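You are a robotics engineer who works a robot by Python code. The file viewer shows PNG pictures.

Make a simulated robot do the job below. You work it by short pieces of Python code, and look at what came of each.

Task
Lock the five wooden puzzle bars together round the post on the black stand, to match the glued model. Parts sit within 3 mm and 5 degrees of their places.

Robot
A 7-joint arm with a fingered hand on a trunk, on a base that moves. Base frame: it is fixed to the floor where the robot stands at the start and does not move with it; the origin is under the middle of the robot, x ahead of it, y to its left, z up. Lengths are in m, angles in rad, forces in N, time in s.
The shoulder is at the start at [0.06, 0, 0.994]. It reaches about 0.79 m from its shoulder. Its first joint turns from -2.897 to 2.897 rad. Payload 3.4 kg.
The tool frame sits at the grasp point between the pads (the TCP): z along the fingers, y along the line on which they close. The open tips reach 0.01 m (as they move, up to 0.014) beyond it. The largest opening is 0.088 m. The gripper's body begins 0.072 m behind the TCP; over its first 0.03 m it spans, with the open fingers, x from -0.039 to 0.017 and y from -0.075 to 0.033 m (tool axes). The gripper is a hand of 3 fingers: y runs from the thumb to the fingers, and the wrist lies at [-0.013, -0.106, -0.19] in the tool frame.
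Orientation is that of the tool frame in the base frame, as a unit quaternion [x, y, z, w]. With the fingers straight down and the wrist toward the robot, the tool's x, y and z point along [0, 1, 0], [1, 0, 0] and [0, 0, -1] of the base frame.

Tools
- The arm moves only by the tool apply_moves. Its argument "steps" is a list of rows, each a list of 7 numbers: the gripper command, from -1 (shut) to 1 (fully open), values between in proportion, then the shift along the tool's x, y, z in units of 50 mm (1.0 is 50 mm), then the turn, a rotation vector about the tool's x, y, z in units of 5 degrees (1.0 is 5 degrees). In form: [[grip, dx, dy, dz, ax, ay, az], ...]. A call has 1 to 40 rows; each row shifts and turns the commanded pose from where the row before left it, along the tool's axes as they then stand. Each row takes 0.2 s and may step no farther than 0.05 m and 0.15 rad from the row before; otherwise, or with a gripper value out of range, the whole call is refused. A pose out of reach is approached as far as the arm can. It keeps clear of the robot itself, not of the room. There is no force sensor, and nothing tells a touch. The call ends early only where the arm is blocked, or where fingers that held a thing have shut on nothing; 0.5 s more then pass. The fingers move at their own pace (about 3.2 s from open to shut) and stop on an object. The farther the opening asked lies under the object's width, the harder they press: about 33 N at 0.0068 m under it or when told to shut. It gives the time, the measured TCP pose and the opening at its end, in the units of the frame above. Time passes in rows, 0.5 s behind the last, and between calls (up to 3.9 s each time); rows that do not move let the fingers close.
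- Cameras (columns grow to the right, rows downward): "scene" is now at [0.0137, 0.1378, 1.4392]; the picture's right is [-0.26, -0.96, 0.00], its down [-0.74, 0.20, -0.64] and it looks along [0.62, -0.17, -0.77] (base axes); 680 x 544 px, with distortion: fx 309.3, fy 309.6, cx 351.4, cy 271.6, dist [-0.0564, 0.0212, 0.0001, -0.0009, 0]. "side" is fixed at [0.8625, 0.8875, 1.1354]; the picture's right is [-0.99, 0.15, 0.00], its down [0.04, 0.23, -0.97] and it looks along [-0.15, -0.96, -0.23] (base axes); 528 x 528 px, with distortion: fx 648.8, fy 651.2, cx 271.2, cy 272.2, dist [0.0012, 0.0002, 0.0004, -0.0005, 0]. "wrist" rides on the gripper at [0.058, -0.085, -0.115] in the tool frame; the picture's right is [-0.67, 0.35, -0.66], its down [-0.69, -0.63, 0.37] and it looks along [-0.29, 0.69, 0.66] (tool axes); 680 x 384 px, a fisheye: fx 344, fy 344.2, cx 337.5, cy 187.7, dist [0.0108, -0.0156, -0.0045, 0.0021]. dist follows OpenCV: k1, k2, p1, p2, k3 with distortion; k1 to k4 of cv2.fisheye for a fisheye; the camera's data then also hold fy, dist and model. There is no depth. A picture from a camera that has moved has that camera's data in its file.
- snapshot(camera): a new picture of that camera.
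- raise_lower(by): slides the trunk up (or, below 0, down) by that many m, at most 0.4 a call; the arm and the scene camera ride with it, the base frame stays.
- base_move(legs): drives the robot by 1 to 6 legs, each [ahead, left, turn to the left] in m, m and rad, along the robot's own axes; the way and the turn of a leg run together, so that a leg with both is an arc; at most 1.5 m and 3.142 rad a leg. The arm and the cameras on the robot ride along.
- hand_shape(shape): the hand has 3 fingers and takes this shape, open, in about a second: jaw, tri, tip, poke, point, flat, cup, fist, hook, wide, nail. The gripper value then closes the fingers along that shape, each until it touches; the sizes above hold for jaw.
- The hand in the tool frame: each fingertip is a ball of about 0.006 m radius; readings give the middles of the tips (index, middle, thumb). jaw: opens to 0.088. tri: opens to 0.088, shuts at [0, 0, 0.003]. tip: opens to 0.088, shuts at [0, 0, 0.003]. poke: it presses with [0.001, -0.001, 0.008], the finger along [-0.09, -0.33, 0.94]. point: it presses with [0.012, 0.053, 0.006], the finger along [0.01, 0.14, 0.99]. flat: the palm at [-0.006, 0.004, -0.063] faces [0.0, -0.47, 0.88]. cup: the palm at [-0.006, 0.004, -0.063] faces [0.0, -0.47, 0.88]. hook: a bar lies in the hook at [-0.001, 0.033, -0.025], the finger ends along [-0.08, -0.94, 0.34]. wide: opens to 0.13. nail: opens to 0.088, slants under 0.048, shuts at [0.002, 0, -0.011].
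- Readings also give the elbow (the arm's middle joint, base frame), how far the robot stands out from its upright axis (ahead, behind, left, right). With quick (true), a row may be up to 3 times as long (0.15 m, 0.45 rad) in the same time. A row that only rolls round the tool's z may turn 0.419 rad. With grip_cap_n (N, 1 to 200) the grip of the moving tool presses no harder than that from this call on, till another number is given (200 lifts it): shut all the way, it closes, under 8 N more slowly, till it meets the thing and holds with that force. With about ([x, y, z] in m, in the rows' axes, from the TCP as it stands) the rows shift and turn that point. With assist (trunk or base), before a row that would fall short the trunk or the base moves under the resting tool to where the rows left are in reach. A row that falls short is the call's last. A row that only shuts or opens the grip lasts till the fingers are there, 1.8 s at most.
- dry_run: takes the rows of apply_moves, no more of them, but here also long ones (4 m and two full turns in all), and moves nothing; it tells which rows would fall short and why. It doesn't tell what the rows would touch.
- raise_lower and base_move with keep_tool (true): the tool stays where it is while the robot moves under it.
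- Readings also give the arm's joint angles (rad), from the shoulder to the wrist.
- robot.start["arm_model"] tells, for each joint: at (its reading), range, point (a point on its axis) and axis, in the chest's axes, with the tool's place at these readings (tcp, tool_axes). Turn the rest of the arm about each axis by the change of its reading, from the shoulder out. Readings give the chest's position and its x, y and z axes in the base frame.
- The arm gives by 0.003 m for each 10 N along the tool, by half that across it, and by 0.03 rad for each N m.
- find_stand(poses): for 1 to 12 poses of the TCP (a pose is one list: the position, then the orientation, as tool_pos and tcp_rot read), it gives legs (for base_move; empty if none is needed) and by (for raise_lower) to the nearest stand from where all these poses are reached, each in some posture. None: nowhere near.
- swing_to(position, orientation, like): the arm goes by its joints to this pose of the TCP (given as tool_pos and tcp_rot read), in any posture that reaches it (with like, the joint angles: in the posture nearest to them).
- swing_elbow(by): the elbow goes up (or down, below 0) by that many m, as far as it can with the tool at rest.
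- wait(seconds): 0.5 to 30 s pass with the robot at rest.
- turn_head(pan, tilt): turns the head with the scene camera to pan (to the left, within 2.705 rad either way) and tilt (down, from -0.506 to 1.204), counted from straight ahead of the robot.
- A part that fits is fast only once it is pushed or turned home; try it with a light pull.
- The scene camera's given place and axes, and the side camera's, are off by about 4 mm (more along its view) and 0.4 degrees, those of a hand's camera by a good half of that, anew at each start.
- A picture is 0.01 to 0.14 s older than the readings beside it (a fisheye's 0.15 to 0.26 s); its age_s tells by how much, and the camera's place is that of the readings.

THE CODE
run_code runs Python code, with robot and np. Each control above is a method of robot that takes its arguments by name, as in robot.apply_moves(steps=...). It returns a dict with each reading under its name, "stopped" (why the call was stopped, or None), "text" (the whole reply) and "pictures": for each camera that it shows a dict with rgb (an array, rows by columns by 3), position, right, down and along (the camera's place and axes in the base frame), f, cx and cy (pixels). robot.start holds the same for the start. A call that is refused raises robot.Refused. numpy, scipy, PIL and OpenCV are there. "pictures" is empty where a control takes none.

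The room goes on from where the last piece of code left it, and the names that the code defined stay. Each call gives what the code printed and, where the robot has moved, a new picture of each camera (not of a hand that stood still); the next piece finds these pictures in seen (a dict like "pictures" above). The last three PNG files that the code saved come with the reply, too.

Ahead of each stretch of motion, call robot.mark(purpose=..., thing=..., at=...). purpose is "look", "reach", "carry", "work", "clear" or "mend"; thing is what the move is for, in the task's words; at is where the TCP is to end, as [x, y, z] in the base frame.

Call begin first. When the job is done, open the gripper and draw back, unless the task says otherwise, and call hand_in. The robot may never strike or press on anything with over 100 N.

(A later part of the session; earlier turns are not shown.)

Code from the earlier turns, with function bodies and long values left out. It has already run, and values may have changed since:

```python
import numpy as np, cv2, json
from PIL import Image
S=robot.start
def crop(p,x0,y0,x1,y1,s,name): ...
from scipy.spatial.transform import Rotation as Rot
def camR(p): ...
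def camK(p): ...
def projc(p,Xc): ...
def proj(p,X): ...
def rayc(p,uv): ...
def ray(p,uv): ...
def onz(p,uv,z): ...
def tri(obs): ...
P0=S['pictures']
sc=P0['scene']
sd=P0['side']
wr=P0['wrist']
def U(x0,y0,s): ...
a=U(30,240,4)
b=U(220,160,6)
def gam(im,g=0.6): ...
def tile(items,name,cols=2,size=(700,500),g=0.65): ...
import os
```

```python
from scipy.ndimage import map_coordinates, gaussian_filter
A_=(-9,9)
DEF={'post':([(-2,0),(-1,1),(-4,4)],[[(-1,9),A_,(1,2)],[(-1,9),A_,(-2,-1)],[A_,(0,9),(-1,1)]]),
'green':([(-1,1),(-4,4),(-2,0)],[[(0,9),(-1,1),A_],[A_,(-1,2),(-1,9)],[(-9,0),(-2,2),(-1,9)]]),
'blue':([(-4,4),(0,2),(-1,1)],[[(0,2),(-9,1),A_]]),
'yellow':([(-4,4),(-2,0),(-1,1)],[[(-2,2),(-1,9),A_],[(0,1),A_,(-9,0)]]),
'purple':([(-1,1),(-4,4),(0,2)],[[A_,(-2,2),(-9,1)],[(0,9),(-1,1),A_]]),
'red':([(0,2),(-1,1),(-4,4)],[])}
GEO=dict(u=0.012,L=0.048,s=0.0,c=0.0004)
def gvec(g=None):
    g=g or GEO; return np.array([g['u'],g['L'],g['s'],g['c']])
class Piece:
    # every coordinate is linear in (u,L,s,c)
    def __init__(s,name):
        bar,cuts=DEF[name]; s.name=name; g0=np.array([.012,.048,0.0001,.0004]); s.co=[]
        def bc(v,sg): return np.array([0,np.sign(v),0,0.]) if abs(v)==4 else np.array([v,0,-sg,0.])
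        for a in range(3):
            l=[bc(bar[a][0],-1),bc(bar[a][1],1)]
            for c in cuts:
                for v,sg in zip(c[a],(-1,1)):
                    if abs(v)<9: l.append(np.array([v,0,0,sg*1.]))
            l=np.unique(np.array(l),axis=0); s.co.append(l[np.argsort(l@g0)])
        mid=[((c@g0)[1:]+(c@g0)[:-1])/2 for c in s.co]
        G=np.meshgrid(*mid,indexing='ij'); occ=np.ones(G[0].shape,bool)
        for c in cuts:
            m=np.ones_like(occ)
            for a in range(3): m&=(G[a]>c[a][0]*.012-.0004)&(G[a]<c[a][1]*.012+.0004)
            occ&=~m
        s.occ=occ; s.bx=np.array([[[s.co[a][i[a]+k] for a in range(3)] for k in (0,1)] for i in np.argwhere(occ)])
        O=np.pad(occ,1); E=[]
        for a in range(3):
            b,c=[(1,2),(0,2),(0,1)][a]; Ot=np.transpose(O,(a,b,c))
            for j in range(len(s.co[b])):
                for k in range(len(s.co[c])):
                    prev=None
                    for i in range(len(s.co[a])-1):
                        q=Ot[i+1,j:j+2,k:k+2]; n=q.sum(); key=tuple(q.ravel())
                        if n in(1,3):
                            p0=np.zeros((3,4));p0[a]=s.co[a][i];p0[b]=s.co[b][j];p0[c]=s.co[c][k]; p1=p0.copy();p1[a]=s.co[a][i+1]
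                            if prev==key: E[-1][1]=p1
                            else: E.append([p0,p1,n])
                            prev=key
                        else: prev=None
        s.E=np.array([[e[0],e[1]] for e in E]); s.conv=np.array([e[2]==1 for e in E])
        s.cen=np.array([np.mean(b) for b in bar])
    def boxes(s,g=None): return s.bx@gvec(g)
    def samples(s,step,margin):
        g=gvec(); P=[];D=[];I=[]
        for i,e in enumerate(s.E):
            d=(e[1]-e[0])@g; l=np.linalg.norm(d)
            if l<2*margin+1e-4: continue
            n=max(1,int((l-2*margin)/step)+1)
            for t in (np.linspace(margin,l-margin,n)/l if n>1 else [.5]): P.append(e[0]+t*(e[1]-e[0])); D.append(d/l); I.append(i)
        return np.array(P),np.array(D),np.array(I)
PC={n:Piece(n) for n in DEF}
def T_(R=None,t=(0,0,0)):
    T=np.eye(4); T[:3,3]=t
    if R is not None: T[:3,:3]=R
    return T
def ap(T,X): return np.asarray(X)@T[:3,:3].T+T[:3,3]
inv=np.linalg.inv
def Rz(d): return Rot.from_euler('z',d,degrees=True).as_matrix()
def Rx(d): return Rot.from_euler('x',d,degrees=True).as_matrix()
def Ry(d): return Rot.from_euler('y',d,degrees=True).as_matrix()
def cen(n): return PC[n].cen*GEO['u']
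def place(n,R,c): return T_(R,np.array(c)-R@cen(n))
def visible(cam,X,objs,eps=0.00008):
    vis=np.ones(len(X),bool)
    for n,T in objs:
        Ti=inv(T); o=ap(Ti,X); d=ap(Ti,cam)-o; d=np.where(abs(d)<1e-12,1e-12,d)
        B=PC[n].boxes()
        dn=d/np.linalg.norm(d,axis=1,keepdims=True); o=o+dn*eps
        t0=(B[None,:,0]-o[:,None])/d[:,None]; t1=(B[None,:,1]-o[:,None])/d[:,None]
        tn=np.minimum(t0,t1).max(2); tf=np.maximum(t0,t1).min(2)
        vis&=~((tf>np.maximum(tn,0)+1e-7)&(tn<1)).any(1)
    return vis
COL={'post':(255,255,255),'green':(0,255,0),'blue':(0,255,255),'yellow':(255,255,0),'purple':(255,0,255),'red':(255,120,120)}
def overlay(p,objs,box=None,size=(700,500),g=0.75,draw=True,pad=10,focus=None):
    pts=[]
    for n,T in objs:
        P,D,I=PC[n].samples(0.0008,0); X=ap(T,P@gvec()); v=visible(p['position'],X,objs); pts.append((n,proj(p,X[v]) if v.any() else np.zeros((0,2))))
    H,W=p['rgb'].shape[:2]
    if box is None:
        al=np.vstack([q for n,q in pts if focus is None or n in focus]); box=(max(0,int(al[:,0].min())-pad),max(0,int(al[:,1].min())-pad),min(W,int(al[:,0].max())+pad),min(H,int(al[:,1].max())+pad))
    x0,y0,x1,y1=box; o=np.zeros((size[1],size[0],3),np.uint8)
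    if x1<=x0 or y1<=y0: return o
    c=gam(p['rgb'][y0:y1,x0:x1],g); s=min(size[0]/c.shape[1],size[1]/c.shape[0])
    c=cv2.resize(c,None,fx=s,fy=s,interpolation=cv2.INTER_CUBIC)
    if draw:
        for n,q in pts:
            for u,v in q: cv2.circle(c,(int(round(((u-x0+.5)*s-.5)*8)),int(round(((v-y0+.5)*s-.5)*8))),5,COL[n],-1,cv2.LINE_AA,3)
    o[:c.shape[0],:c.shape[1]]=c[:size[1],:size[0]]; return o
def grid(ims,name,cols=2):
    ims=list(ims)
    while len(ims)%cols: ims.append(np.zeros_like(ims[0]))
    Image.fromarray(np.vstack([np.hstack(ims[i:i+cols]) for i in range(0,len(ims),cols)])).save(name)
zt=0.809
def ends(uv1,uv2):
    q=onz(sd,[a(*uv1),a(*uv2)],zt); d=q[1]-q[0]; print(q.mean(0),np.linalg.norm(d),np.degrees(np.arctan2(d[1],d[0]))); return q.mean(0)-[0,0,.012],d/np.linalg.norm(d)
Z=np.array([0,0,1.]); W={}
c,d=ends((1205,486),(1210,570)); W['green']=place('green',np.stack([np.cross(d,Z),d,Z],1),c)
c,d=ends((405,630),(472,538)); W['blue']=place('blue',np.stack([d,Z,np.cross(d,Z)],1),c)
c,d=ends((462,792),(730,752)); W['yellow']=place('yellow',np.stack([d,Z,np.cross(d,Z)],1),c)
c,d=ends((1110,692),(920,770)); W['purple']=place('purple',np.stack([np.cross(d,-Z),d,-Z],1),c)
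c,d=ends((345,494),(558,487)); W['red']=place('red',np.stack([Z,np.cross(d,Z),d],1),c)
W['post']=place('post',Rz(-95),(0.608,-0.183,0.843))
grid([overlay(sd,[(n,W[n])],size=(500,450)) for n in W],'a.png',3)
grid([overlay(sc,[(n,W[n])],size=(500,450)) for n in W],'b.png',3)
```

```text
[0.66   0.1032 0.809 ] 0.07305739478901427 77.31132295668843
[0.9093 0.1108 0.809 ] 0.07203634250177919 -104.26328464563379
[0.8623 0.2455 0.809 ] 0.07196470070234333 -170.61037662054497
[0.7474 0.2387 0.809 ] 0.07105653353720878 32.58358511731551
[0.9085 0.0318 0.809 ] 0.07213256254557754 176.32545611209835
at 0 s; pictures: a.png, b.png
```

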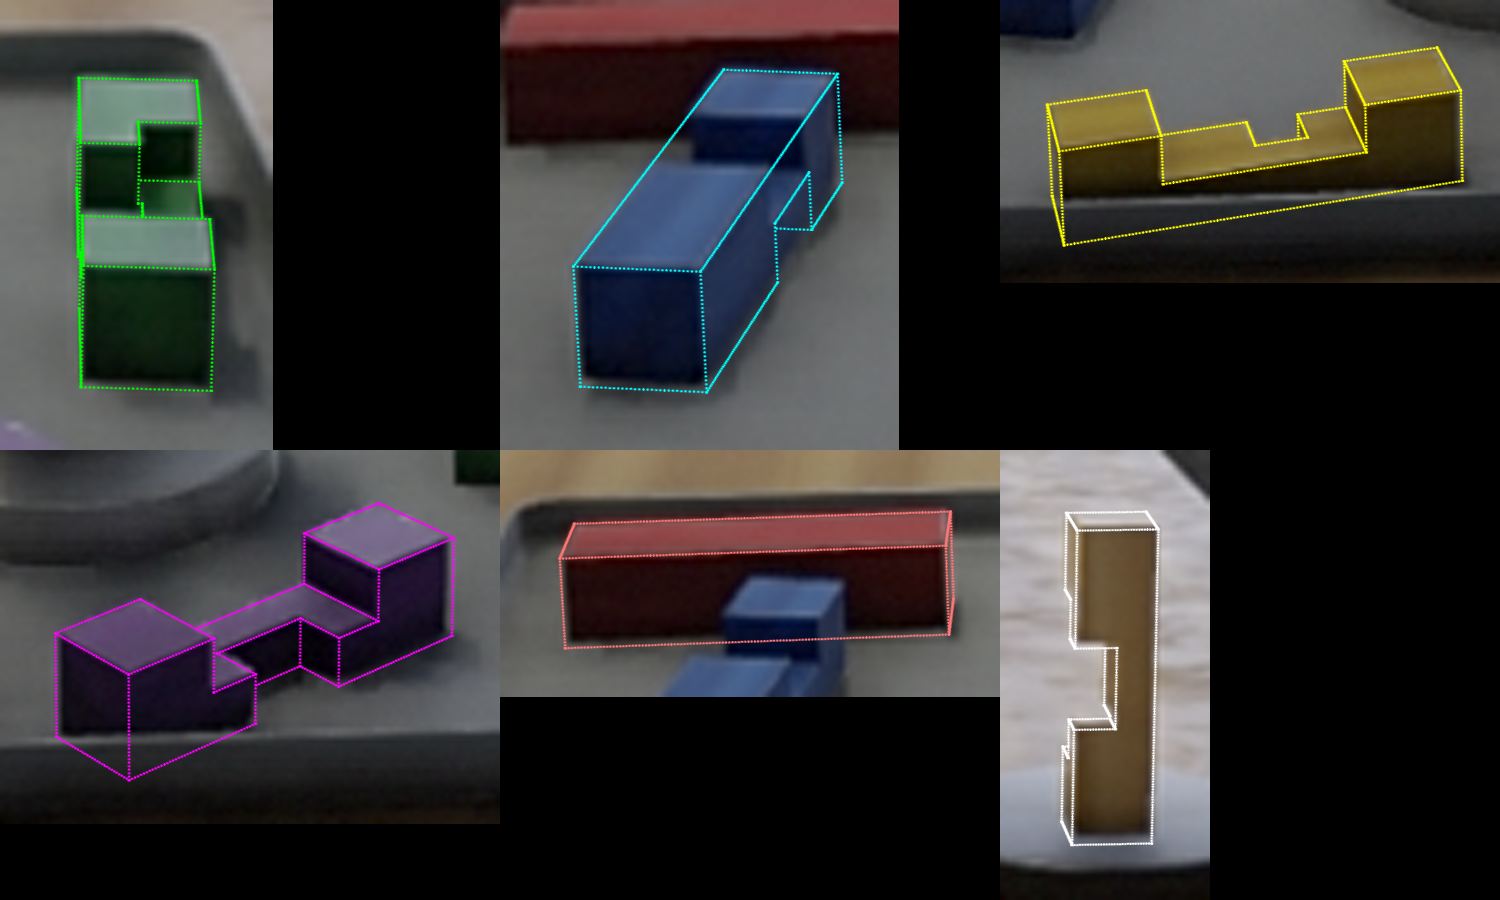

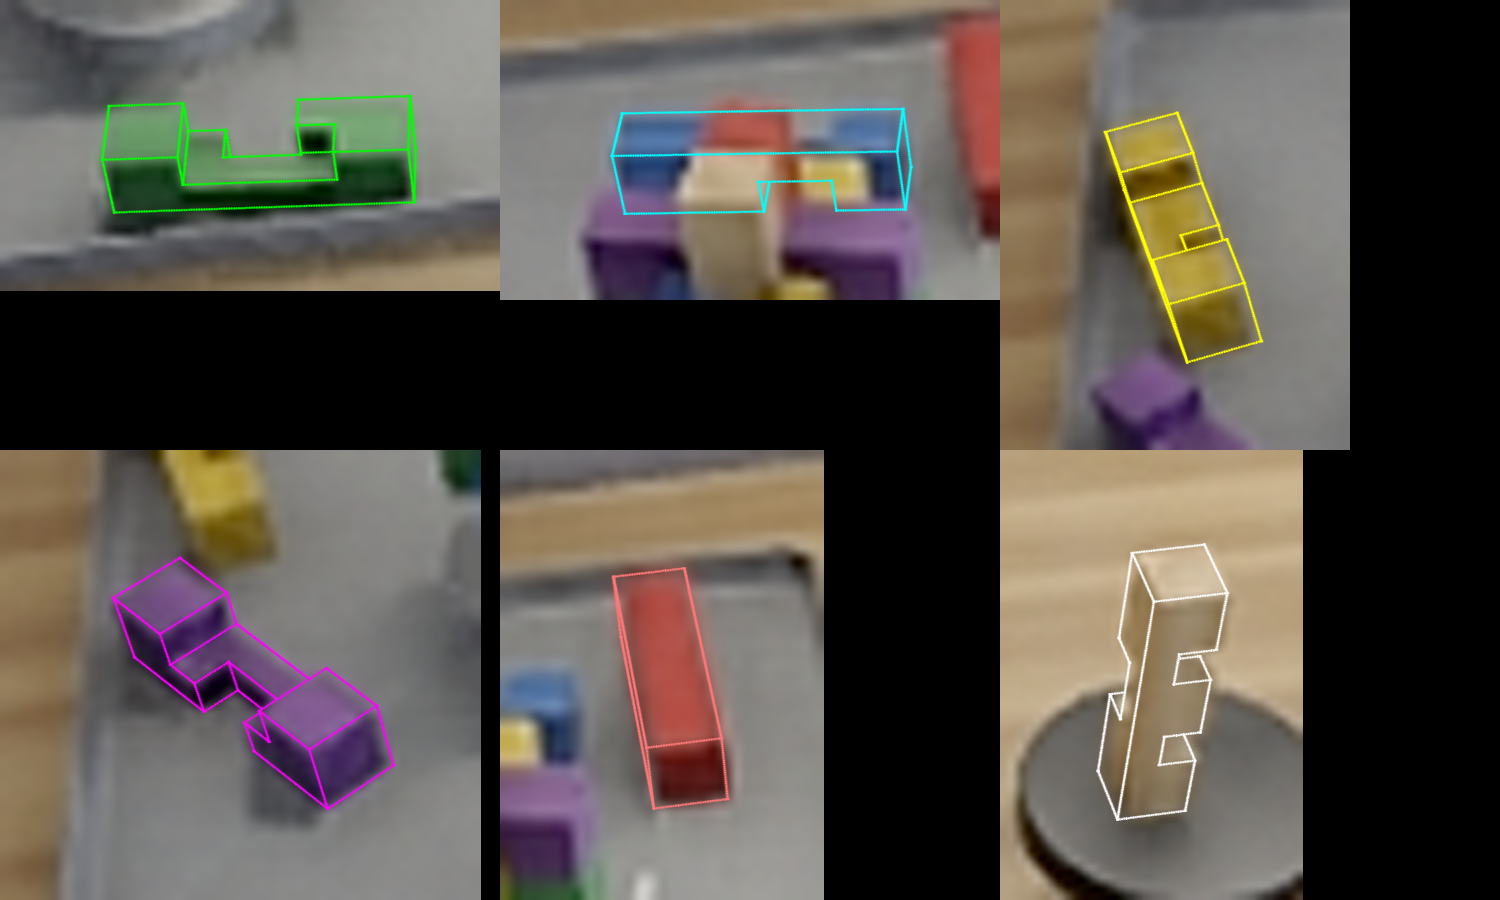

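```python
c,d=ends((405,630),(472,538)); W['blue']=place('blue',np.stack([d,-Z,np.cross(d,-Z)],1),c)
def camT(p): return T_(camR(p),p['position'])
def withT(p,T):
    q=dict(p); q['position']=T[:3,3].copy(); q['right'],q['down'],q['along']=T[:3,0].copy(),T[:3,1].copy(),T[:3,2].copy(); return q
def dT(v): return T_(Rot.from_rotvec(v[3:6]).as_matrix(),v[:3])
def about(v,c): # world-axes small motion about point c
    R=Rot.from_rotvec(v[3:6]).as_matrix(); return T_(R,c-R@c+v[:3])
def prep(p):
    if 'fl' not in p:
        f=p['rgb'].astype(np.float32); p['fl']=np.stack([gaussian_filter(f[...,k],0.6) for k in range(3)])
    return p['fl']
def match(p,n,T,objs,rng,step=0.0015,margin=0.0012,thr=3.0,mask=None):
    P,D,I=PC[n].samples(step,margin); X=ap(T,P@gvec()); v=visible(p['position'],X,objs)
    P,D,I,X=P[v],D[v],I[v],X[v]
    if len(X)==0: return None
    uv=proj(p,X); t=proj(p,X+1e-4*D@T[:3,:3].T)-uv; tl=np.linalg.norm(t,axis=1,keepdims=True); t/=tl; N=np.c_[-t[:,1],t[:,0]]
    H,Wd=p['rgb'].shape[:2]; ok=(uv[:,0]>rng+2)&(uv[:,0]<Wd-rng-3)&(uv[:,1]>rng+2)&(uv[:,1]<H-rng-3)
    mask=p.get('mask') if mask is None else mask
    if mask is not None:
        ii=np.clip(np.round(uv).astype(int),0,[Wd-1,H-1]); ok&=~mask[ii[:,1],ii[:,0]]
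    # drop points with a near, parallel neighbour edge
    dd=np.linalg.norm(uv[:,None]-uv[None],axis=2); par=abs(t@t.T)>0.9
    dn=abs(((uv[None]-uv[:,None])*N[:,None]).sum(2))
    ok&=~((dd<max(2.2,0))&par&(I[:,None]!=I[None])&(dn>0.3)).any(1)
    P,uv,N,I,t,tl=P[ok],uv[ok],N[ok],I[ok],t[ok],tl[ok]
    if len(uv)==0: return None
    s=np.arange(-rng-1,rng+1.01,0.25); F=prep(p); prof=0
    for o in(-1,0,1):
        q=uv[:,None]+s[None,:,None]*N[:,None]+o*0.8*t[:,None]
        prof=prof+np.stack([cv2.remap(F[k],q[...,0].astype(np.float32),q[...,1].astype(np.float32),cv2.INTER_CUBIC) for k in range(3)],-1)/3
    gr=np.linalg.norm(prof[:,4:]-prof[:,:-4],axis=2); ss=s[2:-2]
    pk=(gr[:,1:-1]>=gr[:,:-2])&(gr[:,1:-1]>gr[:,2:])
    scv=np.where(pk,gr[:,1:-1]**0.7*np.exp(-0.5*(ss[1:-1]/(0.7*rng))**2),0); j=scv.argmax(1)+1; r=np.arange(len(j))
    g0,g1,g2=gr[r,j-1],gr[r,j],gr[r,j+1]; off=ss[j]+0.25*0.5*(g0-g2)/np.minimum(g0-2*g1+g2,-1e-6)
    ok=(scv.max(1)>0)&(g1>thr)
    if not ok.any(): return None
    w=np.clip(g1/12,0.25,1)*np.sqrt(np.clip(tl[:,0]*step/1e-4/2,0.1,1))
    return dict(P=P[ok],uv=(uv+off[:,None]*N)[ok],N=N[ok],w=w[ok],I=I[ok])
def fit(scene_fn,x0,sig,rngs=(4,3,2,1.5,1.5),verbose=True,geo=None,px=0.35,**kw):
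    """scene_fn(x)-> list of (picture, [(name,T,use)]); sig prior sigmas about x0; geo: slice of x that is added to GEO"""
    x=np.array(x0,float); sig=np.array(sig,float); g0=gvec(); keys=['u','L','s','c']
    for rng in rngs:
        if geo is not None: GEO.update(zip(keys,g0+x[geo]))
        M=[]
        for vi,(p,objs) in enumerate(scene_fn(x)):
            oo=[(o[0],o[1]) for o in objs]
            for oi,o in enumerate(objs):
                if len(o)<3 or o[2]:
                    m=match(p,o[0],o[1],oo,rng,**kw)
                    if m: M.append((vi,oi,m))
        def raw(x):
            sc_=scene_fn(x); g=g0+x[geo] if geo is not None else g0
            return [((proj(sc_[vi][0],ap(sc_[vi][1][oi][1],m['P']@g))-m['uv'])*m['N']).sum(1) for vi,oi,m in M]
        w=np.concatenate([m['w'] for _,_,m in M])/px
        for it in range(3):
            r=np.concatenate(raw(x)); J=np.stack([(np.concatenate(raw(x+1e-6*e))-r)/1e-6 for e in np.eye(len(x))],1); dx=np.zeros(len(x))
            for k in range(6):
                ww=w/np.sqrt(1+((r+J@dx)/(0.3*rng))**2)
                Hh=(J*ww[:,None]).T@(J*ww[:,None])+np.diag(1/sig**2)
                dx=-np.linalg.solve(Hh,(J*ww[:,None]).T@(r*ww)+(x-x0)/sig**2)
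            x=x+dx
    if geo is not None: GEO.update(zip(keys,g0+x[geo]))
    if verbose:
        sc_=scene_fn(x); print('fit:',', '.join('%d/%s n%d %.2f'%(vi,sc_[vi][1][oi][0],len(r),np.median(abs(r))) for (vi,oi,m),r in zip(M,raw(x))))
    fit.M=M; fit.res=raw(x); fit.cov=inv(Hh)
    return x,np.sqrt(np.diag(fit.cov))
names=['green','blue','yellow','purple','red']
Tm0=T_(Rz(-14),(0.779,0.122,0.847))
for p in (sc,sd,wr): prep(p)
m=np.zeros(sd['rgb'].shape[:2],np.uint8); cv2.fillPoly(m,[np.array([(40,457),(390,447),(390,480),(40,480)])],1); sd['mask']=m>0
W0=dict(W)
def build(x):
    Wn={}
    for i,n in enumerate(names): Wn[n]=about(np.r_[x[3*i:3*i+2],x[15],0,0,x[3*i+2]],ap(W0[n],cen0[n]))@W0[n]
    Wn['post']=about(np.r_[x[16:19],0,0,x[19]],ap(W0['post'],cen0['post']))@W0['post']
    Tm=about(np.r_[x[20:23],0,0,x[23]],Tm0[:3,3])@Tm0
    return Wn,Tm
cen0={n:cen(n) for n in DEF}
def sf(x):
    Wn,Tm=build(x); o=[(n,Wn[n]) for n in Wn]+[(n,Tm) for n in DEF]
    return [(withT(p,camT(p)@dT(x[24+6*k:30+6*k])),o) for k,p in enumerate((sc,sd,wr))]
sig=np.r_[[.01,.01,.1]*5,.01,[.01,.01,.01,.2]*2,[.002,.002,.004,.005,.005,.005]*2,[.001,.001,.002,.003,.003,.003],.0005,.002,.001,.001]
import time; t0=time.time()
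x,sg=fit(sf,np.zeros(len(sig)),sig,geo=slice(42,46),rngs=(3,2,1.5,1.5),step=0.002,margin=0.002); print(time.time()-t0)
print(GEO,sg[42:]); print(x[24:42].reshape(3,6))
W,Tm=build(x)
for n in W: print(n,ap(W[n],cen(n)),W[n][:3,:3].T.round(3).tolist())
print(Tm)
V=sf(x)
grid([overlay(V[1][0],V[1][1],box=(90,250,370,470),size=(1400,1100))],'a.png',1)
grid([overlay(V[0][0],V[0][1],box=(235,175,335,265),size=(750,700)),overlay(V[2][0],V[2][1],box=(255,100,345,190),size=(750,700))],'b.png',2)
```

```text
[0.9093 0.1108 0.809 ] 0.07203634250177919 -104.26328464563379
fit: 0/green n171 0.16, 0/blue n73 0.22, 0/yellow n221 0.12, 0/purple n192 0.16, 0/red n97 0.12, 0/post n192 0.16, 0/post n116 0.21, 0/green n51 0.20, 0/blue n69 0.14, 0/yellow n120 0.15, 0/purple n116 0.15, 0/red n76 0.26, 1/green n127 0.11, 1/blue n213 0.14, 1/yellow n136 0.11, 1/purple n206 0.12, 1/red n144 0.14, 1/post n152 0.09, 1/post n148 0.15, 1/green n70 0.38, 1/blue n132 0.13, 1/yellow n80 0.18, 1/purple n97 0.19, 1/red n96 0.17, 2/green n189 0.15, 2/red n134 0.19, 2/post n101 0.16
2.387751817703247
{'u': np.float64(0.011905284059299876), 'L': np.float64(0.04762513785735138), 's': np.float64(0.0002131833714706772), 'c': np.float64(0.00030611898154787556)} [0.     0.0001 0.     0.    ]
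[[-0.0002  0.0017  0.0038  0.0012 -0.0001  0.0006]
 [ 0.0005  0.0007 -0.0024 -0.0014  0.0009  0.0005]
 [ 0.0007 -0.0002 -0.0003 -0.0055 -0.0012 -0.0019]]
green [0.6586 0.1035 0.7951] [[0.976, -0.219, 0.0], [0.219, 0.976, 0.0], [0.0, 0.0, 1.0]]
blue [0.9089 0.1107 0.7951] [[-0.245, -0.97, 0.0], [0.0, 0.0, -1.0], [0.97, -0.245, 0.0]]
yellow [0.8616 0.2461 0.7951] [[-0.99, -0.144, 0.0], [0.0, 0.0, 1.0], [-0.144, 0.99, 0.0]]
purple [0.7466 0.2391 0.7951] [[-0.541, 0.841, 0.0], [0.841, 0.541, 0.0], [0.0, 0.0, -1.0]]
red [0.9078 0.0311 0.7949] [[0.0, 0.0, 1.0], [0.055, 0.999, 0.0], [-0.999, 0.055, 0.0]]
post [ 0.6058 -0.1831  0.8424] [[-0.068, -0.998, 0.0], [0.998, -0.068, 0.0], [0.0, 0.0, 1.0]]
[[ 0.9405  0.3397  0.      0.7768]
 [-0.3397  0.9405  0.      0.1225]
 [ 0.      0.      1.      0.847 ]
 [ 0.      0.      0.      1.    ]]
at 0 s; pictures: a.png, b.png
```

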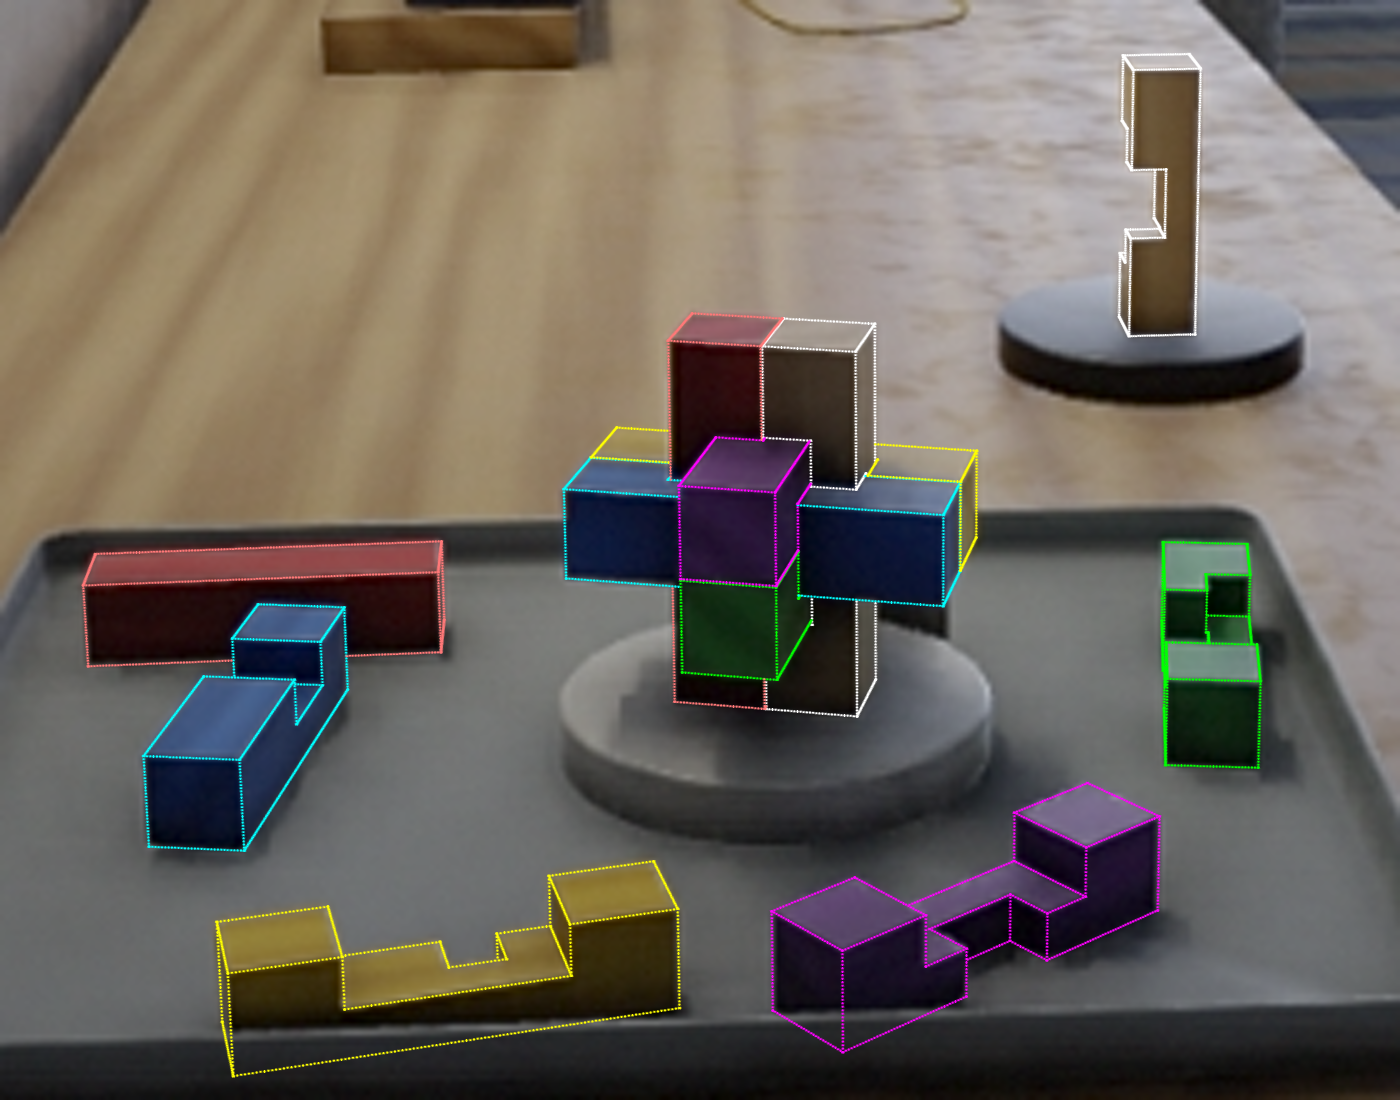

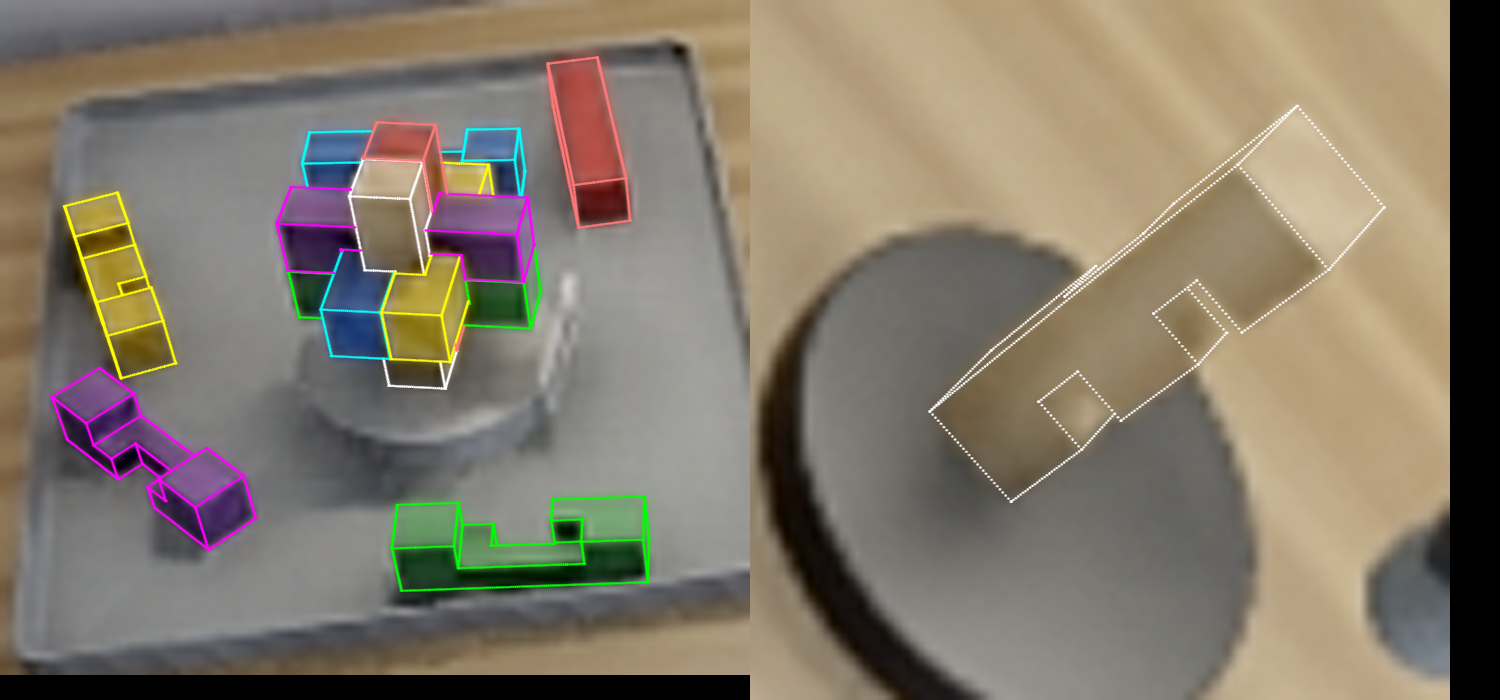

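```python
GEO.update(u=0.012,L=0.0477,s=0.0003,c=0.0003)
cen0={n:cen(n) for n in DEF}
x,sg=fit(sf,np.r_[x[:24],np.zeros(18)],sig[:42],rngs=(2,1.5,1.5),step=0.002,margin=0.002)
W,Tm=build(x); CAM0=x[24:42].reshape(3,6); print(CAM0)
for n in W: print(n,ap(W[n],cen(n)))
AM=S['arm_model']; q0=np.array(AM['at']); QR=np.array(AM['range']); JP=np.array(AM['point']); JA=np.array(AM['axis']); JA/=np.linalg.norm(JA,axis=1,keepdims=True)
def ortho(M): u,s,vt=np.linalg.svd(M); return u@vt
TT0=T_(ortho(np.array(AM['tool_axes']).T),AM['tcp'])
def skew(a): return np.array([[0,-a[2],a[1]],[a[2],0,-a[0]],[-a[1],a[0],0]])
KS=[skew(a_) for a_ in JA]
def fk(q):
    T=np.eye(4); ps=[];ax=[]
    for i in range(7):
        ps.append(T[:3,:3]@JP[i]+T[:3,3]); ax.append(T[:3,:3]@JA[i]); th=q[i]-q0[i]
        R=np.eye(3)+np.sin(th)*KS[i]+(1-np.cos(th))*KS[i]@KS[i]; T=T@T_(R,JP[i]-R@JP[i])
    return T@TT0,np.array(ps),np.array(ax)
def rv(R): return Rot.from_matrix(R).as_rotvec()
qm=QR.mean(1); qh=(QR[:,1]-QR[:,0])/2
def ik(T,q=None,it=60,k=0.15):
    q=(q0 if q is None else q).copy()
    for i in range(it):
        F,ps,ax=fk(q); e=np.r_[T[:3,3]-F[:3,3],0.3*rv(T[:3,:3]@F[:3,:3].T)]
        J=np.vstack([np.cross(ax,F[:3,3]-ps).T,0.3*ax.T]); Jp=J.T@inv(J@J.T+1e-4*np.eye(6))
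        dq=Jp@e+(np.eye(7)-Jp@J)@(-k*((q-qm)/qh)**3*(i<it-8)); dq*=min(1,0.4/abs(dq).max())
        q=np.clip(q+dq,QR[:,0],QR[:,1])
    return q,np.linalg.norm(e)
EX,EY,EZ=np.eye(3)
def grasp(n,e,nn,al,sg=1,out=0.036,up=0.0):
    """tool pose in the piece's frame; the finger-tip middles centre on the given point"""
    e=np.array(e,float);nn=np.array(nn,float);a_=np.radians(al)
    z=-(np.cos(a_)*nn+np.sin(a_)*e); xx=sg*(-np.cos(a_)*e+np.sin(a_)*nn); R=np.stack([xx,np.cross(z,xx),z],1)
    return T_(R,cen(n)+out*e+up*nn-R@np.array([-0.0015,0,0.003]))
TA=W['post'].copy()
PO={'g pick':W['green']@grasp('green',-EY,EZ,20),'g put':TA@grasp('green',-EY,EZ,20),
'y pick':W['yellow']@grasp('yellow',EX,EY,45),'y put':TA@grasp('yellow',EX,EZ,45),
'b pick':W['blue']@grasp('blue',EX,-EY,38),'b pre':TA@T_(None,(0.065,0,0))@grasp('blue',EX,EZ,45),
'p pick':W['purple']@grasp('purple',-EY,-EZ,45),'p put+':TA@grasp('purple',-EY,EZ,45),'p put-':TA@grasp('purple',-EY,EZ,40,-1),
'r pick':W['red']@grasp('red',EZ,EX,40,-1),'r put':TA@T_(None,(0,0,0.08))@grasp('red',EZ,EX,40,-1)}
for bx,by,dz in [(0.2,0.05,0),(0.2,0.05,-0.1),(0.2,0.05,0.1),(0.15,0.05,0)]:
    C=T_(None,(bx,by,0.9934+dz)); print(bx,by,dz)
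    for k,T in PO.items():
        q,e=ik(inv(C)@T); print('  %7s'%k,q.round(2),'%.4f'%e,'elbow',ap(C,fk(q)[1][3]).round(2),'wrist',ap(C,fk(q)[1][5]).round(2))
def pl(T): return [float(v) for v in np.r_[T[:3,3],Rot.from_matrix(T[:3,:3]).as_quat()]]
print(robot.find_stand(poses=[pl(T) for T in PO.values()])['text'])
```

```text
fit: 0/green n174 0.17, 0/blue n73 0.21, 0/yellow n223 0.12, 0/purple n192 0.13, 0/red n97 0.12, 0/post n193 0.16, 0/post n118 0.22, 0/green n51 0.21, 0/blue n69 0.14, 0/yellow n120 0.15, 0/purple n116 0.17, 0/red n76 0.26, 1/green n128 0.10, 1/blue n215 0.15, 1/yellow n138 0.12, 1/purple n208 0.13, 1/red n144 0.14, 1/post n158 0.12, 1/post n149 0.19, 1/green n72 0.38, 1/blue n132 0.13, 1/yellow n80 0.18, 1/purple n98 0.20, 1/red n95 0.16, 2/green n190 0.13, 2/red n134 0.18, 2/post n101 0.16
[[-0.0002  0.0019  0.0028  0.0013 -0.0003  0.0005]
 [ 0.0001  0.001  -0.0043 -0.001   0.0011  0.0008]
 [ 0.0008 -0.     -0.0006 -0.0049 -0.0009 -0.0022]]
green [0.6589 0.1039 0.7949]
blue [0.9096 0.1109 0.7949]
yellow [0.8623 0.2467 0.7949]
purple [0.7471 0.2397 0.7949]
red [0.9084 0.0315 0.7949]
post [ 0.606  -0.1831  0.8424]
0.2 0.05 0
   g pick [-1.83 -0.75 -1.91  2.41  0.87 -0.39 -1.03] 0.0000 elbow [ 0.34 -0.12  1.18] wrist [0.53 0.02 0.97]
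    g put [ 2.35 -0.59  1.77  2.41  0.88  0.09  0.52] 0.0000 elbow [0.39 0.13 1.21] wrist [ 0.5  -0.08  1.01]
   y pick [ 1.88 -1.47  1.91  1.3   0.41  0.68  2.31] 0.0054 elbow [0.37 0.29 1.01] wrist [0.67 0.33 0.93]
    y put [-1.33 -1.22 -2.01  1.47 -0.07  1.06 -0.66] 0.0000 elbow [ 0.23 -0.2   1.07] wrist [ 0.48 -0.37  0.97]
   b pick [ 0.1   1.03 -0.06  1.18  1.36  0.48 -0.76] 0.0000 elbow [0.5  0.02 1.1 ] wrist [ 0.77 -0.02  0.94]
    b pre [-1.54 -1.4  -1.97  0.96 -0.19  1.31 -0.63] 0.0000 elbow [ 0.29 -0.21  1.03] wrist [ 0.5  -0.43  0.97]
   p pick [-0.08  0.66  0.53  2.13  1.06 -0.96  0.4 ] 0.0000 elbow [0.44 0.08 1.18] wrist [0.54 0.23 0.92]
   p put+ [-0.16  0.09 -0.8   2.57  0.32 -0.54  0.94] 0.0464 elbow [0.31 0.03 1.25] wrist [ 0.45 -0.09  1.  ]
   p put- [-1.03 -1.23 -1.72  1.9  -0.34  1.02 -2.41] 0.0000 elbow [ 0.16 -0.18  1.08] wrist [ 0.45 -0.29  1.01]
   r pick [-2.27 -1.44 -1.88  1.23 -0.61  0.6  -1.9 ] 0.0000 elbow [ 0.45 -0.13  1.02] wrist [ 0.75 -0.07  0.95]
    r put [-1.3  -1.06 -1.84  1.47  0.04  1.18 -0.45] 0.0000 elbow [ 0.23 -0.18  1.11] wrist [ 0.49 -0.35  1.07]
0.2 0.05 -0.1
   g pick [-0.63 -0.08 -0.74  2.37  0.85  0.21 -0.57] 0.0000 elbow [0.28 0.03 1.16] wrist [0.53 0.02 0.97]
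    g put [ 1.27 -0.19  0.72  2.31 -0.71  0.49  1.78] 0.0000 elbow [0.28 0.08 1.15] wrist [ 0.5  -0.08  1.01]
   y pick [ 1.84 -1.33  1.76  1.33  0.46  0.8   2.11] 0.0000 elbow [0.36 0.29 0.95] wrist [0.67 0.33 0.92]
    y put [-1.29 -1.07 -1.86  1.44 -0.03  1.19 -0.51] 0.0000 elbow [ 0.23 -0.18  1.01] wrist [ 0.48 -0.37  0.97]
   b pick [-0.01  0.85 -0.25  1.18  1.21  0.62 -0.46] 0.0000 elbow [0.48 0.04 1.04] wrist [ 0.77 -0.02  0.94]
    b pre [-1.54 -1.27 -1.84  0.91 -0.2   1.44 -0.47] 0.0000 elbow [ 0.29 -0.2   0.96] wrist [ 0.5  -0.43  0.97]
   p pick [ 1.37 -0.92  1.74  2.16  0.89  0.14  1.22] 0.0000 elbow [0.25 0.26 1.05] wrist [0.54 0.23 0.92]
   p put+ [ 1.1  -0.35  0.42  2.57  0.86 -0.09  0.39] 0.0032 elbow [0.25 0.11 1.15] wrist [ 0.43 -0.08  0.98]
   p put- [-0.99 -1.09 -1.52  1.82 -0.21  1.18 -2.3 ] 0.0000 elbow [ 0.16 -0.16  1.01] wrist [ 0.45 -0.29  1.01]
   r pick [-2.25 -1.27 -1.78  1.23 -0.6   0.74 -1.77] 0.0000 elbow [ 0.44 -0.12  0.96] wrist [ 0.75 -0.07  0.95]
    r put [-1.32 -0.97 -1.7   1.29  0.04  1.35 -0.27] 0.0000 elbow [ 0.24 -0.17  1.04] wrist [ 0.49 -0.35  1.07]
0.2 0.05 0.1
   g pick [-1.98 -1.16 -2.18  2.31  0.43 -0.6  -0.93] 0.0000 elbow [ 0.38 -0.17  1.18] wrist [0.53 0.02 0.97]
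    g put [ 0.26  0.55 -0.24  2.35  0.91 -0.46  0.37] 0.0000 elbow [ 0.42 -0.    1.3 ] wrist [ 0.5  -0.08  1.01]
   y pick [-0.36  1.34  0.4   1.12  1.44 -1.14  0.14] 0.0000 elbow [0.5  0.15 1.12] wrist [0.67 0.33 0.92]
    y put [-1.42 -1.41 -2.15  1.38 -0.1   0.98 -0.82] 0.0000 elbow [ 0.25 -0.21  1.12] wrist [ 0.48 -0.37  0.97]
   b pick [ 0.19  1.32  0.1   1.01  1.43  0.39 -0.99] 0.0000 elbow [0.52 0.   1.13] wrist [ 0.77 -0.02  0.94]
    b pre [-1.66 -1.47 -2.23  0.82 -0.01  1.26 -0.86] 0.0326 elbow [ 0.31 -0.21  1.1 ] wrist [ 0.5  -0.44  1.  ]
   p pick [-0.47  0.95  0.11  1.98  0.93 -0.9   0.75] 0.0000 elbow [0.47 0.16 1.22] wrist [0.54 0.23 0.92]
   p put+ [-1.39 -1.03 -2.22  2.53  0.25 -1.15  0.16] 0.0000 elbow [ 0.25 -0.19  1.21] wrist [ 0.43 -0.08  0.98]
   p put- [-1.11 -1.4  -1.93  1.86 -0.48  0.91 -2.53] 0.0000 elbow [ 0.17 -0.2   1.13] wrist [ 0.45 -0.29  1.01]
   r pick [-2.38 -1.47 -2.11  1.11 -0.26  0.49 -2.27] 0.0541 elbow [ 0.47 -0.11  1.1 ] wrist [ 0.76 -0.07  0.99]
    r put [-1.35 -1.2  -2.    1.5   0.    1.06 -0.62] 0.0000 elbow [ 0.24 -0.2   1.17] wrist [ 0.49 -0.35  1.07]
0.15 0.05 0
   g pick [-0.71  0.58 -0.87  2.2   2.03  0.57 -1.45] 0.0000 elbow [0.35 0.14 1.2 ] wrist [0.53 0.02 0.97]
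    g put [ 2.43 -0.74  1.86  2.22  0.8   0.21  0.72] 0.0000 elbow [0.37 0.15 1.18] wrist [ 0.5  -0.08  1.01]
   y pick [ 2.31 -1.27  2.53  0.96  2.63 -0.81 -0.41] 0.0000 elbow [0.4  0.23 1.04] wrist [0.67 0.33 0.92]
    y put [-1.5  -1.28 -2.    1.31 -0.11  1.06 -0.59] 0.0000 elbow [ 0.22 -0.21  1.06] wrist [ 0.48 -0.37  0.97]
   b pick [ 0.07  1.32 -0.18  0.65  1.11  0.6  -0.33] 0.0000 elbow [0.47 0.03 1.03] wrist [ 0.77 -0.02  0.94]
    b pre [-1.76 -1.47 -1.93  0.67 -0.25  1.38 -0.59] 0.0081 elbow [ 0.29 -0.2   1.01] wrist [ 0.5  -0.43  0.98]
   p pick [-0.25  0.7   0.29  1.94  1.11 -0.79  0.35] 0.0000 elbow [0.4  0.11 1.17] wrist [0.54 0.23 0.92]
   p put+ [-0.23  0.26 -0.77  2.48  0.43 -0.46  0.99] 0.0000 elbow [0.3  0.05 1.24] wrist [ 0.43 -0.08  0.98]
   p put- [-1.22 -1.25 -1.74  1.77 -0.36  0.99 -2.35] 0.0000 elbow [ 0.16 -0.2   1.07] wrist [ 0.45 -0.29  1.01]
   r pick [-2.53 -1.47 -1.91  0.78 -0.48  0.77 -2.05] 0.0259 elbow [ 0.44 -0.07  1.01] wrist [ 0.75 -0.07  0.97]
    r put [-1.49 -1.13 -1.85  1.3  -0.03  1.18 -0.38] 0.0000 elbow [ 0.22 -0.19  1.1 ] wrist [ 0.49 -0.35  1.07]
legs: [[0.225, 0.0, 0.0]]
by: -0.2
at 0 s; pictures: scene, wrist, side
```

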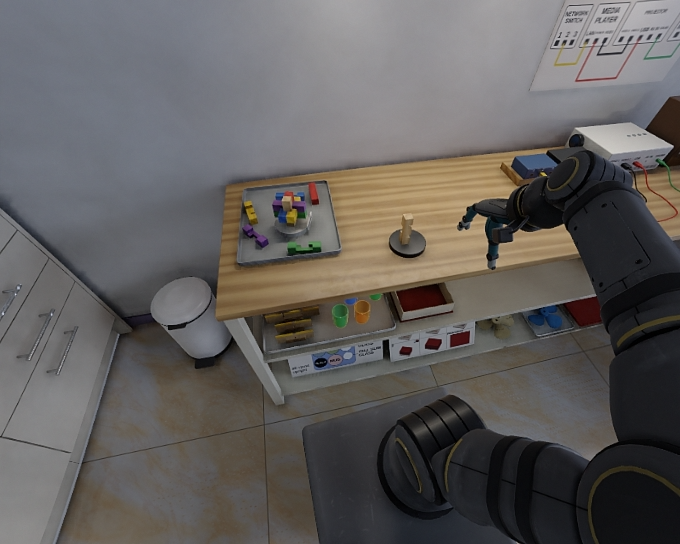

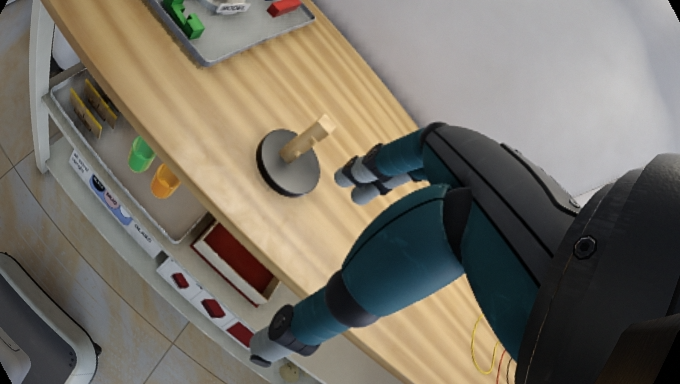

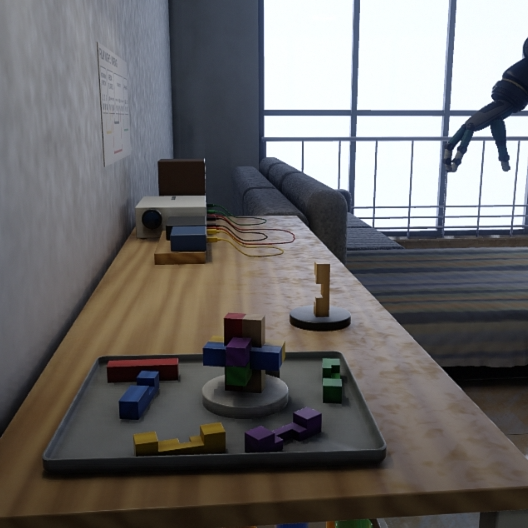

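```python
for z in (0.03,0.15,0.25): print(z,onz(wr,[(100,350),(60,296),(10,255),(95,372)],z).round(3).tolist())
print('shelf front', tri([(sc,(273,363)),(wr,(47,100))]), tri([(sc,(280,405)),(wr,(43,171))]))
def ik2(T,q=None,it=80,k=0.1):
    q=(q0 if q is None else q).copy()
    for i in range(it):
        F,ps,ax=fk(q); e=np.r_[T[:3,3]-F[:3,3],0.3*rv(T[:3,:3]@F[:3,:3].T)]
        J=np.vstack([np.cross(ax,F[:3,3]-ps).T,0.3*ax.T]); Jp=J.T@inv(J@J.T+1e-4*np.eye(6))
        g=np.zeros(7); g[2]=-3*k*q[2]
        dq=Jp@e+(np.eye(7)-Jp@J)@(g*(i<it-8)); dq*=min(1,0.3/abs(dq).max())
        q=np.clip(q+dq,QR[:,0],QR[:,1])
    return q,np.linalg.norm(e)
for bx,by,dz in [(0.18,0.02,-0.08)]:
    C=T_(None,(bx,by,0.9934+dz)); print(bx,by,dz)
    for k,T in PO.items():
        q,e=ik2(inv(C)@T); print('  %7s'%k,q.round(2),'%.4f'%e,'elbow',ap(C,fk(q)[1][3]).round(2),'wrist',ap(C,fk(q)[1][5]).round(2))
def toolT(r): return T_(Rot.from_quat(r['tcp_rot']).as_matrix(),r['tool_pos'])
print(inv(toolT(S))@camT(wr))
r=robot.snapshot(camera='wrist'); print(r['text']); print(camT(r['pictures']['wrist'])-camT(wr), np.abs(r['pictures']['wrist']['rgb'].astype(int)-wr['rgb']).mean())
crop(sd,430,30,528,190,7,'a.png'); crop(sc,445,140,640,280,7,'b.png')
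```

```text
0.03 [[0.233, -0.197, 0.03], [0.277, -0.004, 0.03], [0.246, 0.199, 0.03], [0.164, -0.221, 0.03]]
0.15 [[0.234, -0.189, 0.15], [0.274, -0.017, 0.15], [0.246, 0.165, 0.15], [0.173, -0.21, 0.15]]
0.25 [[0.235, -0.182, 0.25], [0.271, -0.027, 0.25], [0.246, 0.137, 0.25], [0.18, -0.202, 0.25]]
shelf front (array([0.5135, 0.2839, 0.4455]), [array([-1.6, -4.1]), array([-3.6,  5.5])]) (array([ 0.5325,  0.3468, -0.0592]), [array([-0.7, -1.2]), array([-0.7,  1.7])])
0.18 0.02 -0.08
   g pick [ 0.01  0.06 -0.    2.31  1.18  0.15 -0.79] 0.0000 elbow [0.29 0.02 1.17] wrist [0.53 0.02 0.97]
    g put [ 0.38 -0.07  0.    2.32 -1.01  0.61  2.15] 0.0000 elbow [0.25 0.01 1.18] wrist [ 0.5  -0.08  1.01]
   y pick [ 1.92 -1.47  1.52  1.1   0.82  0.98  2.05] 0.0689 elbow [0.36 0.25 0.94] wrist [0.67 0.32 0.97]
    y put [-1.26 -1.47 -1.46  1.55 -0.65  1.19 -0.11] 0.0159 elbow [ 0.19 -0.24  0.94] wrist [ 0.48 -0.37  0.98]
   b pick [ 0.08  0.94 -0.    1.06  0.92  0.5  -0.29] 0.0000 elbow [0.47 0.   1.04] wrist [ 0.77 -0.02  0.94]
    b pre [-1.49 -1.47 -1.38  1.11 -0.74  1.4  -0.21] 0.0505 elbow [ 0.25 -0.24  0.95] wrist [ 0.5  -0.42  1.01]
   p pick [ 1.4  -1.47  1.59  2.02  1.52  0.54  0.98] 0.0022 elbow [0.23 0.28 0.94] wrist [0.54 0.23 0.92]
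   p put+ [ 0.47 -0.26  0.    2.57  1.22 -0.36  0.07] 0.0173 elbow [0.21 0.03 1.17] wrist [ 0.44 -0.08  0.99]
   p put- [-1.08 -1.47 -1.34  1.92 -0.66  1.2  -1.93] 0.0049 elbow [ 0.15 -0.22  0.95] wrist [ 0.45 -0.29  1.01]
   r pick [-2.35 -1.47 -1.46  1.15 -1.14  0.87 -1.55] 0.0593 elbow [ 0.45 -0.14  0.94] wrist [ 0.75 -0.06  0.99]
    r put [-1.41 -1.47 -1.13  1.43 -0.74  1.39  0.2 ] 0.0248 elbow [ 0.23 -0.24  0.96] wrist [ 0.49 -0.34  1.09]
[[-0.6702 -0.6855 -0.2845  0.0602]
 [ 0.3497 -0.6297  0.6937 -0.084 ]
 [-0.6547  0.3654  0.6617 -0.1152]
 [ 0.      0.      0.      1.    ]]
taken
[[0. 0. 0. 0.]
 [0. 0. 0. 0.]
 [0. 0. 0. 0.]
 [0. 0. 0. 0.]] 17.27472043504902
at 0 s; pictures: a.png, b.png
```

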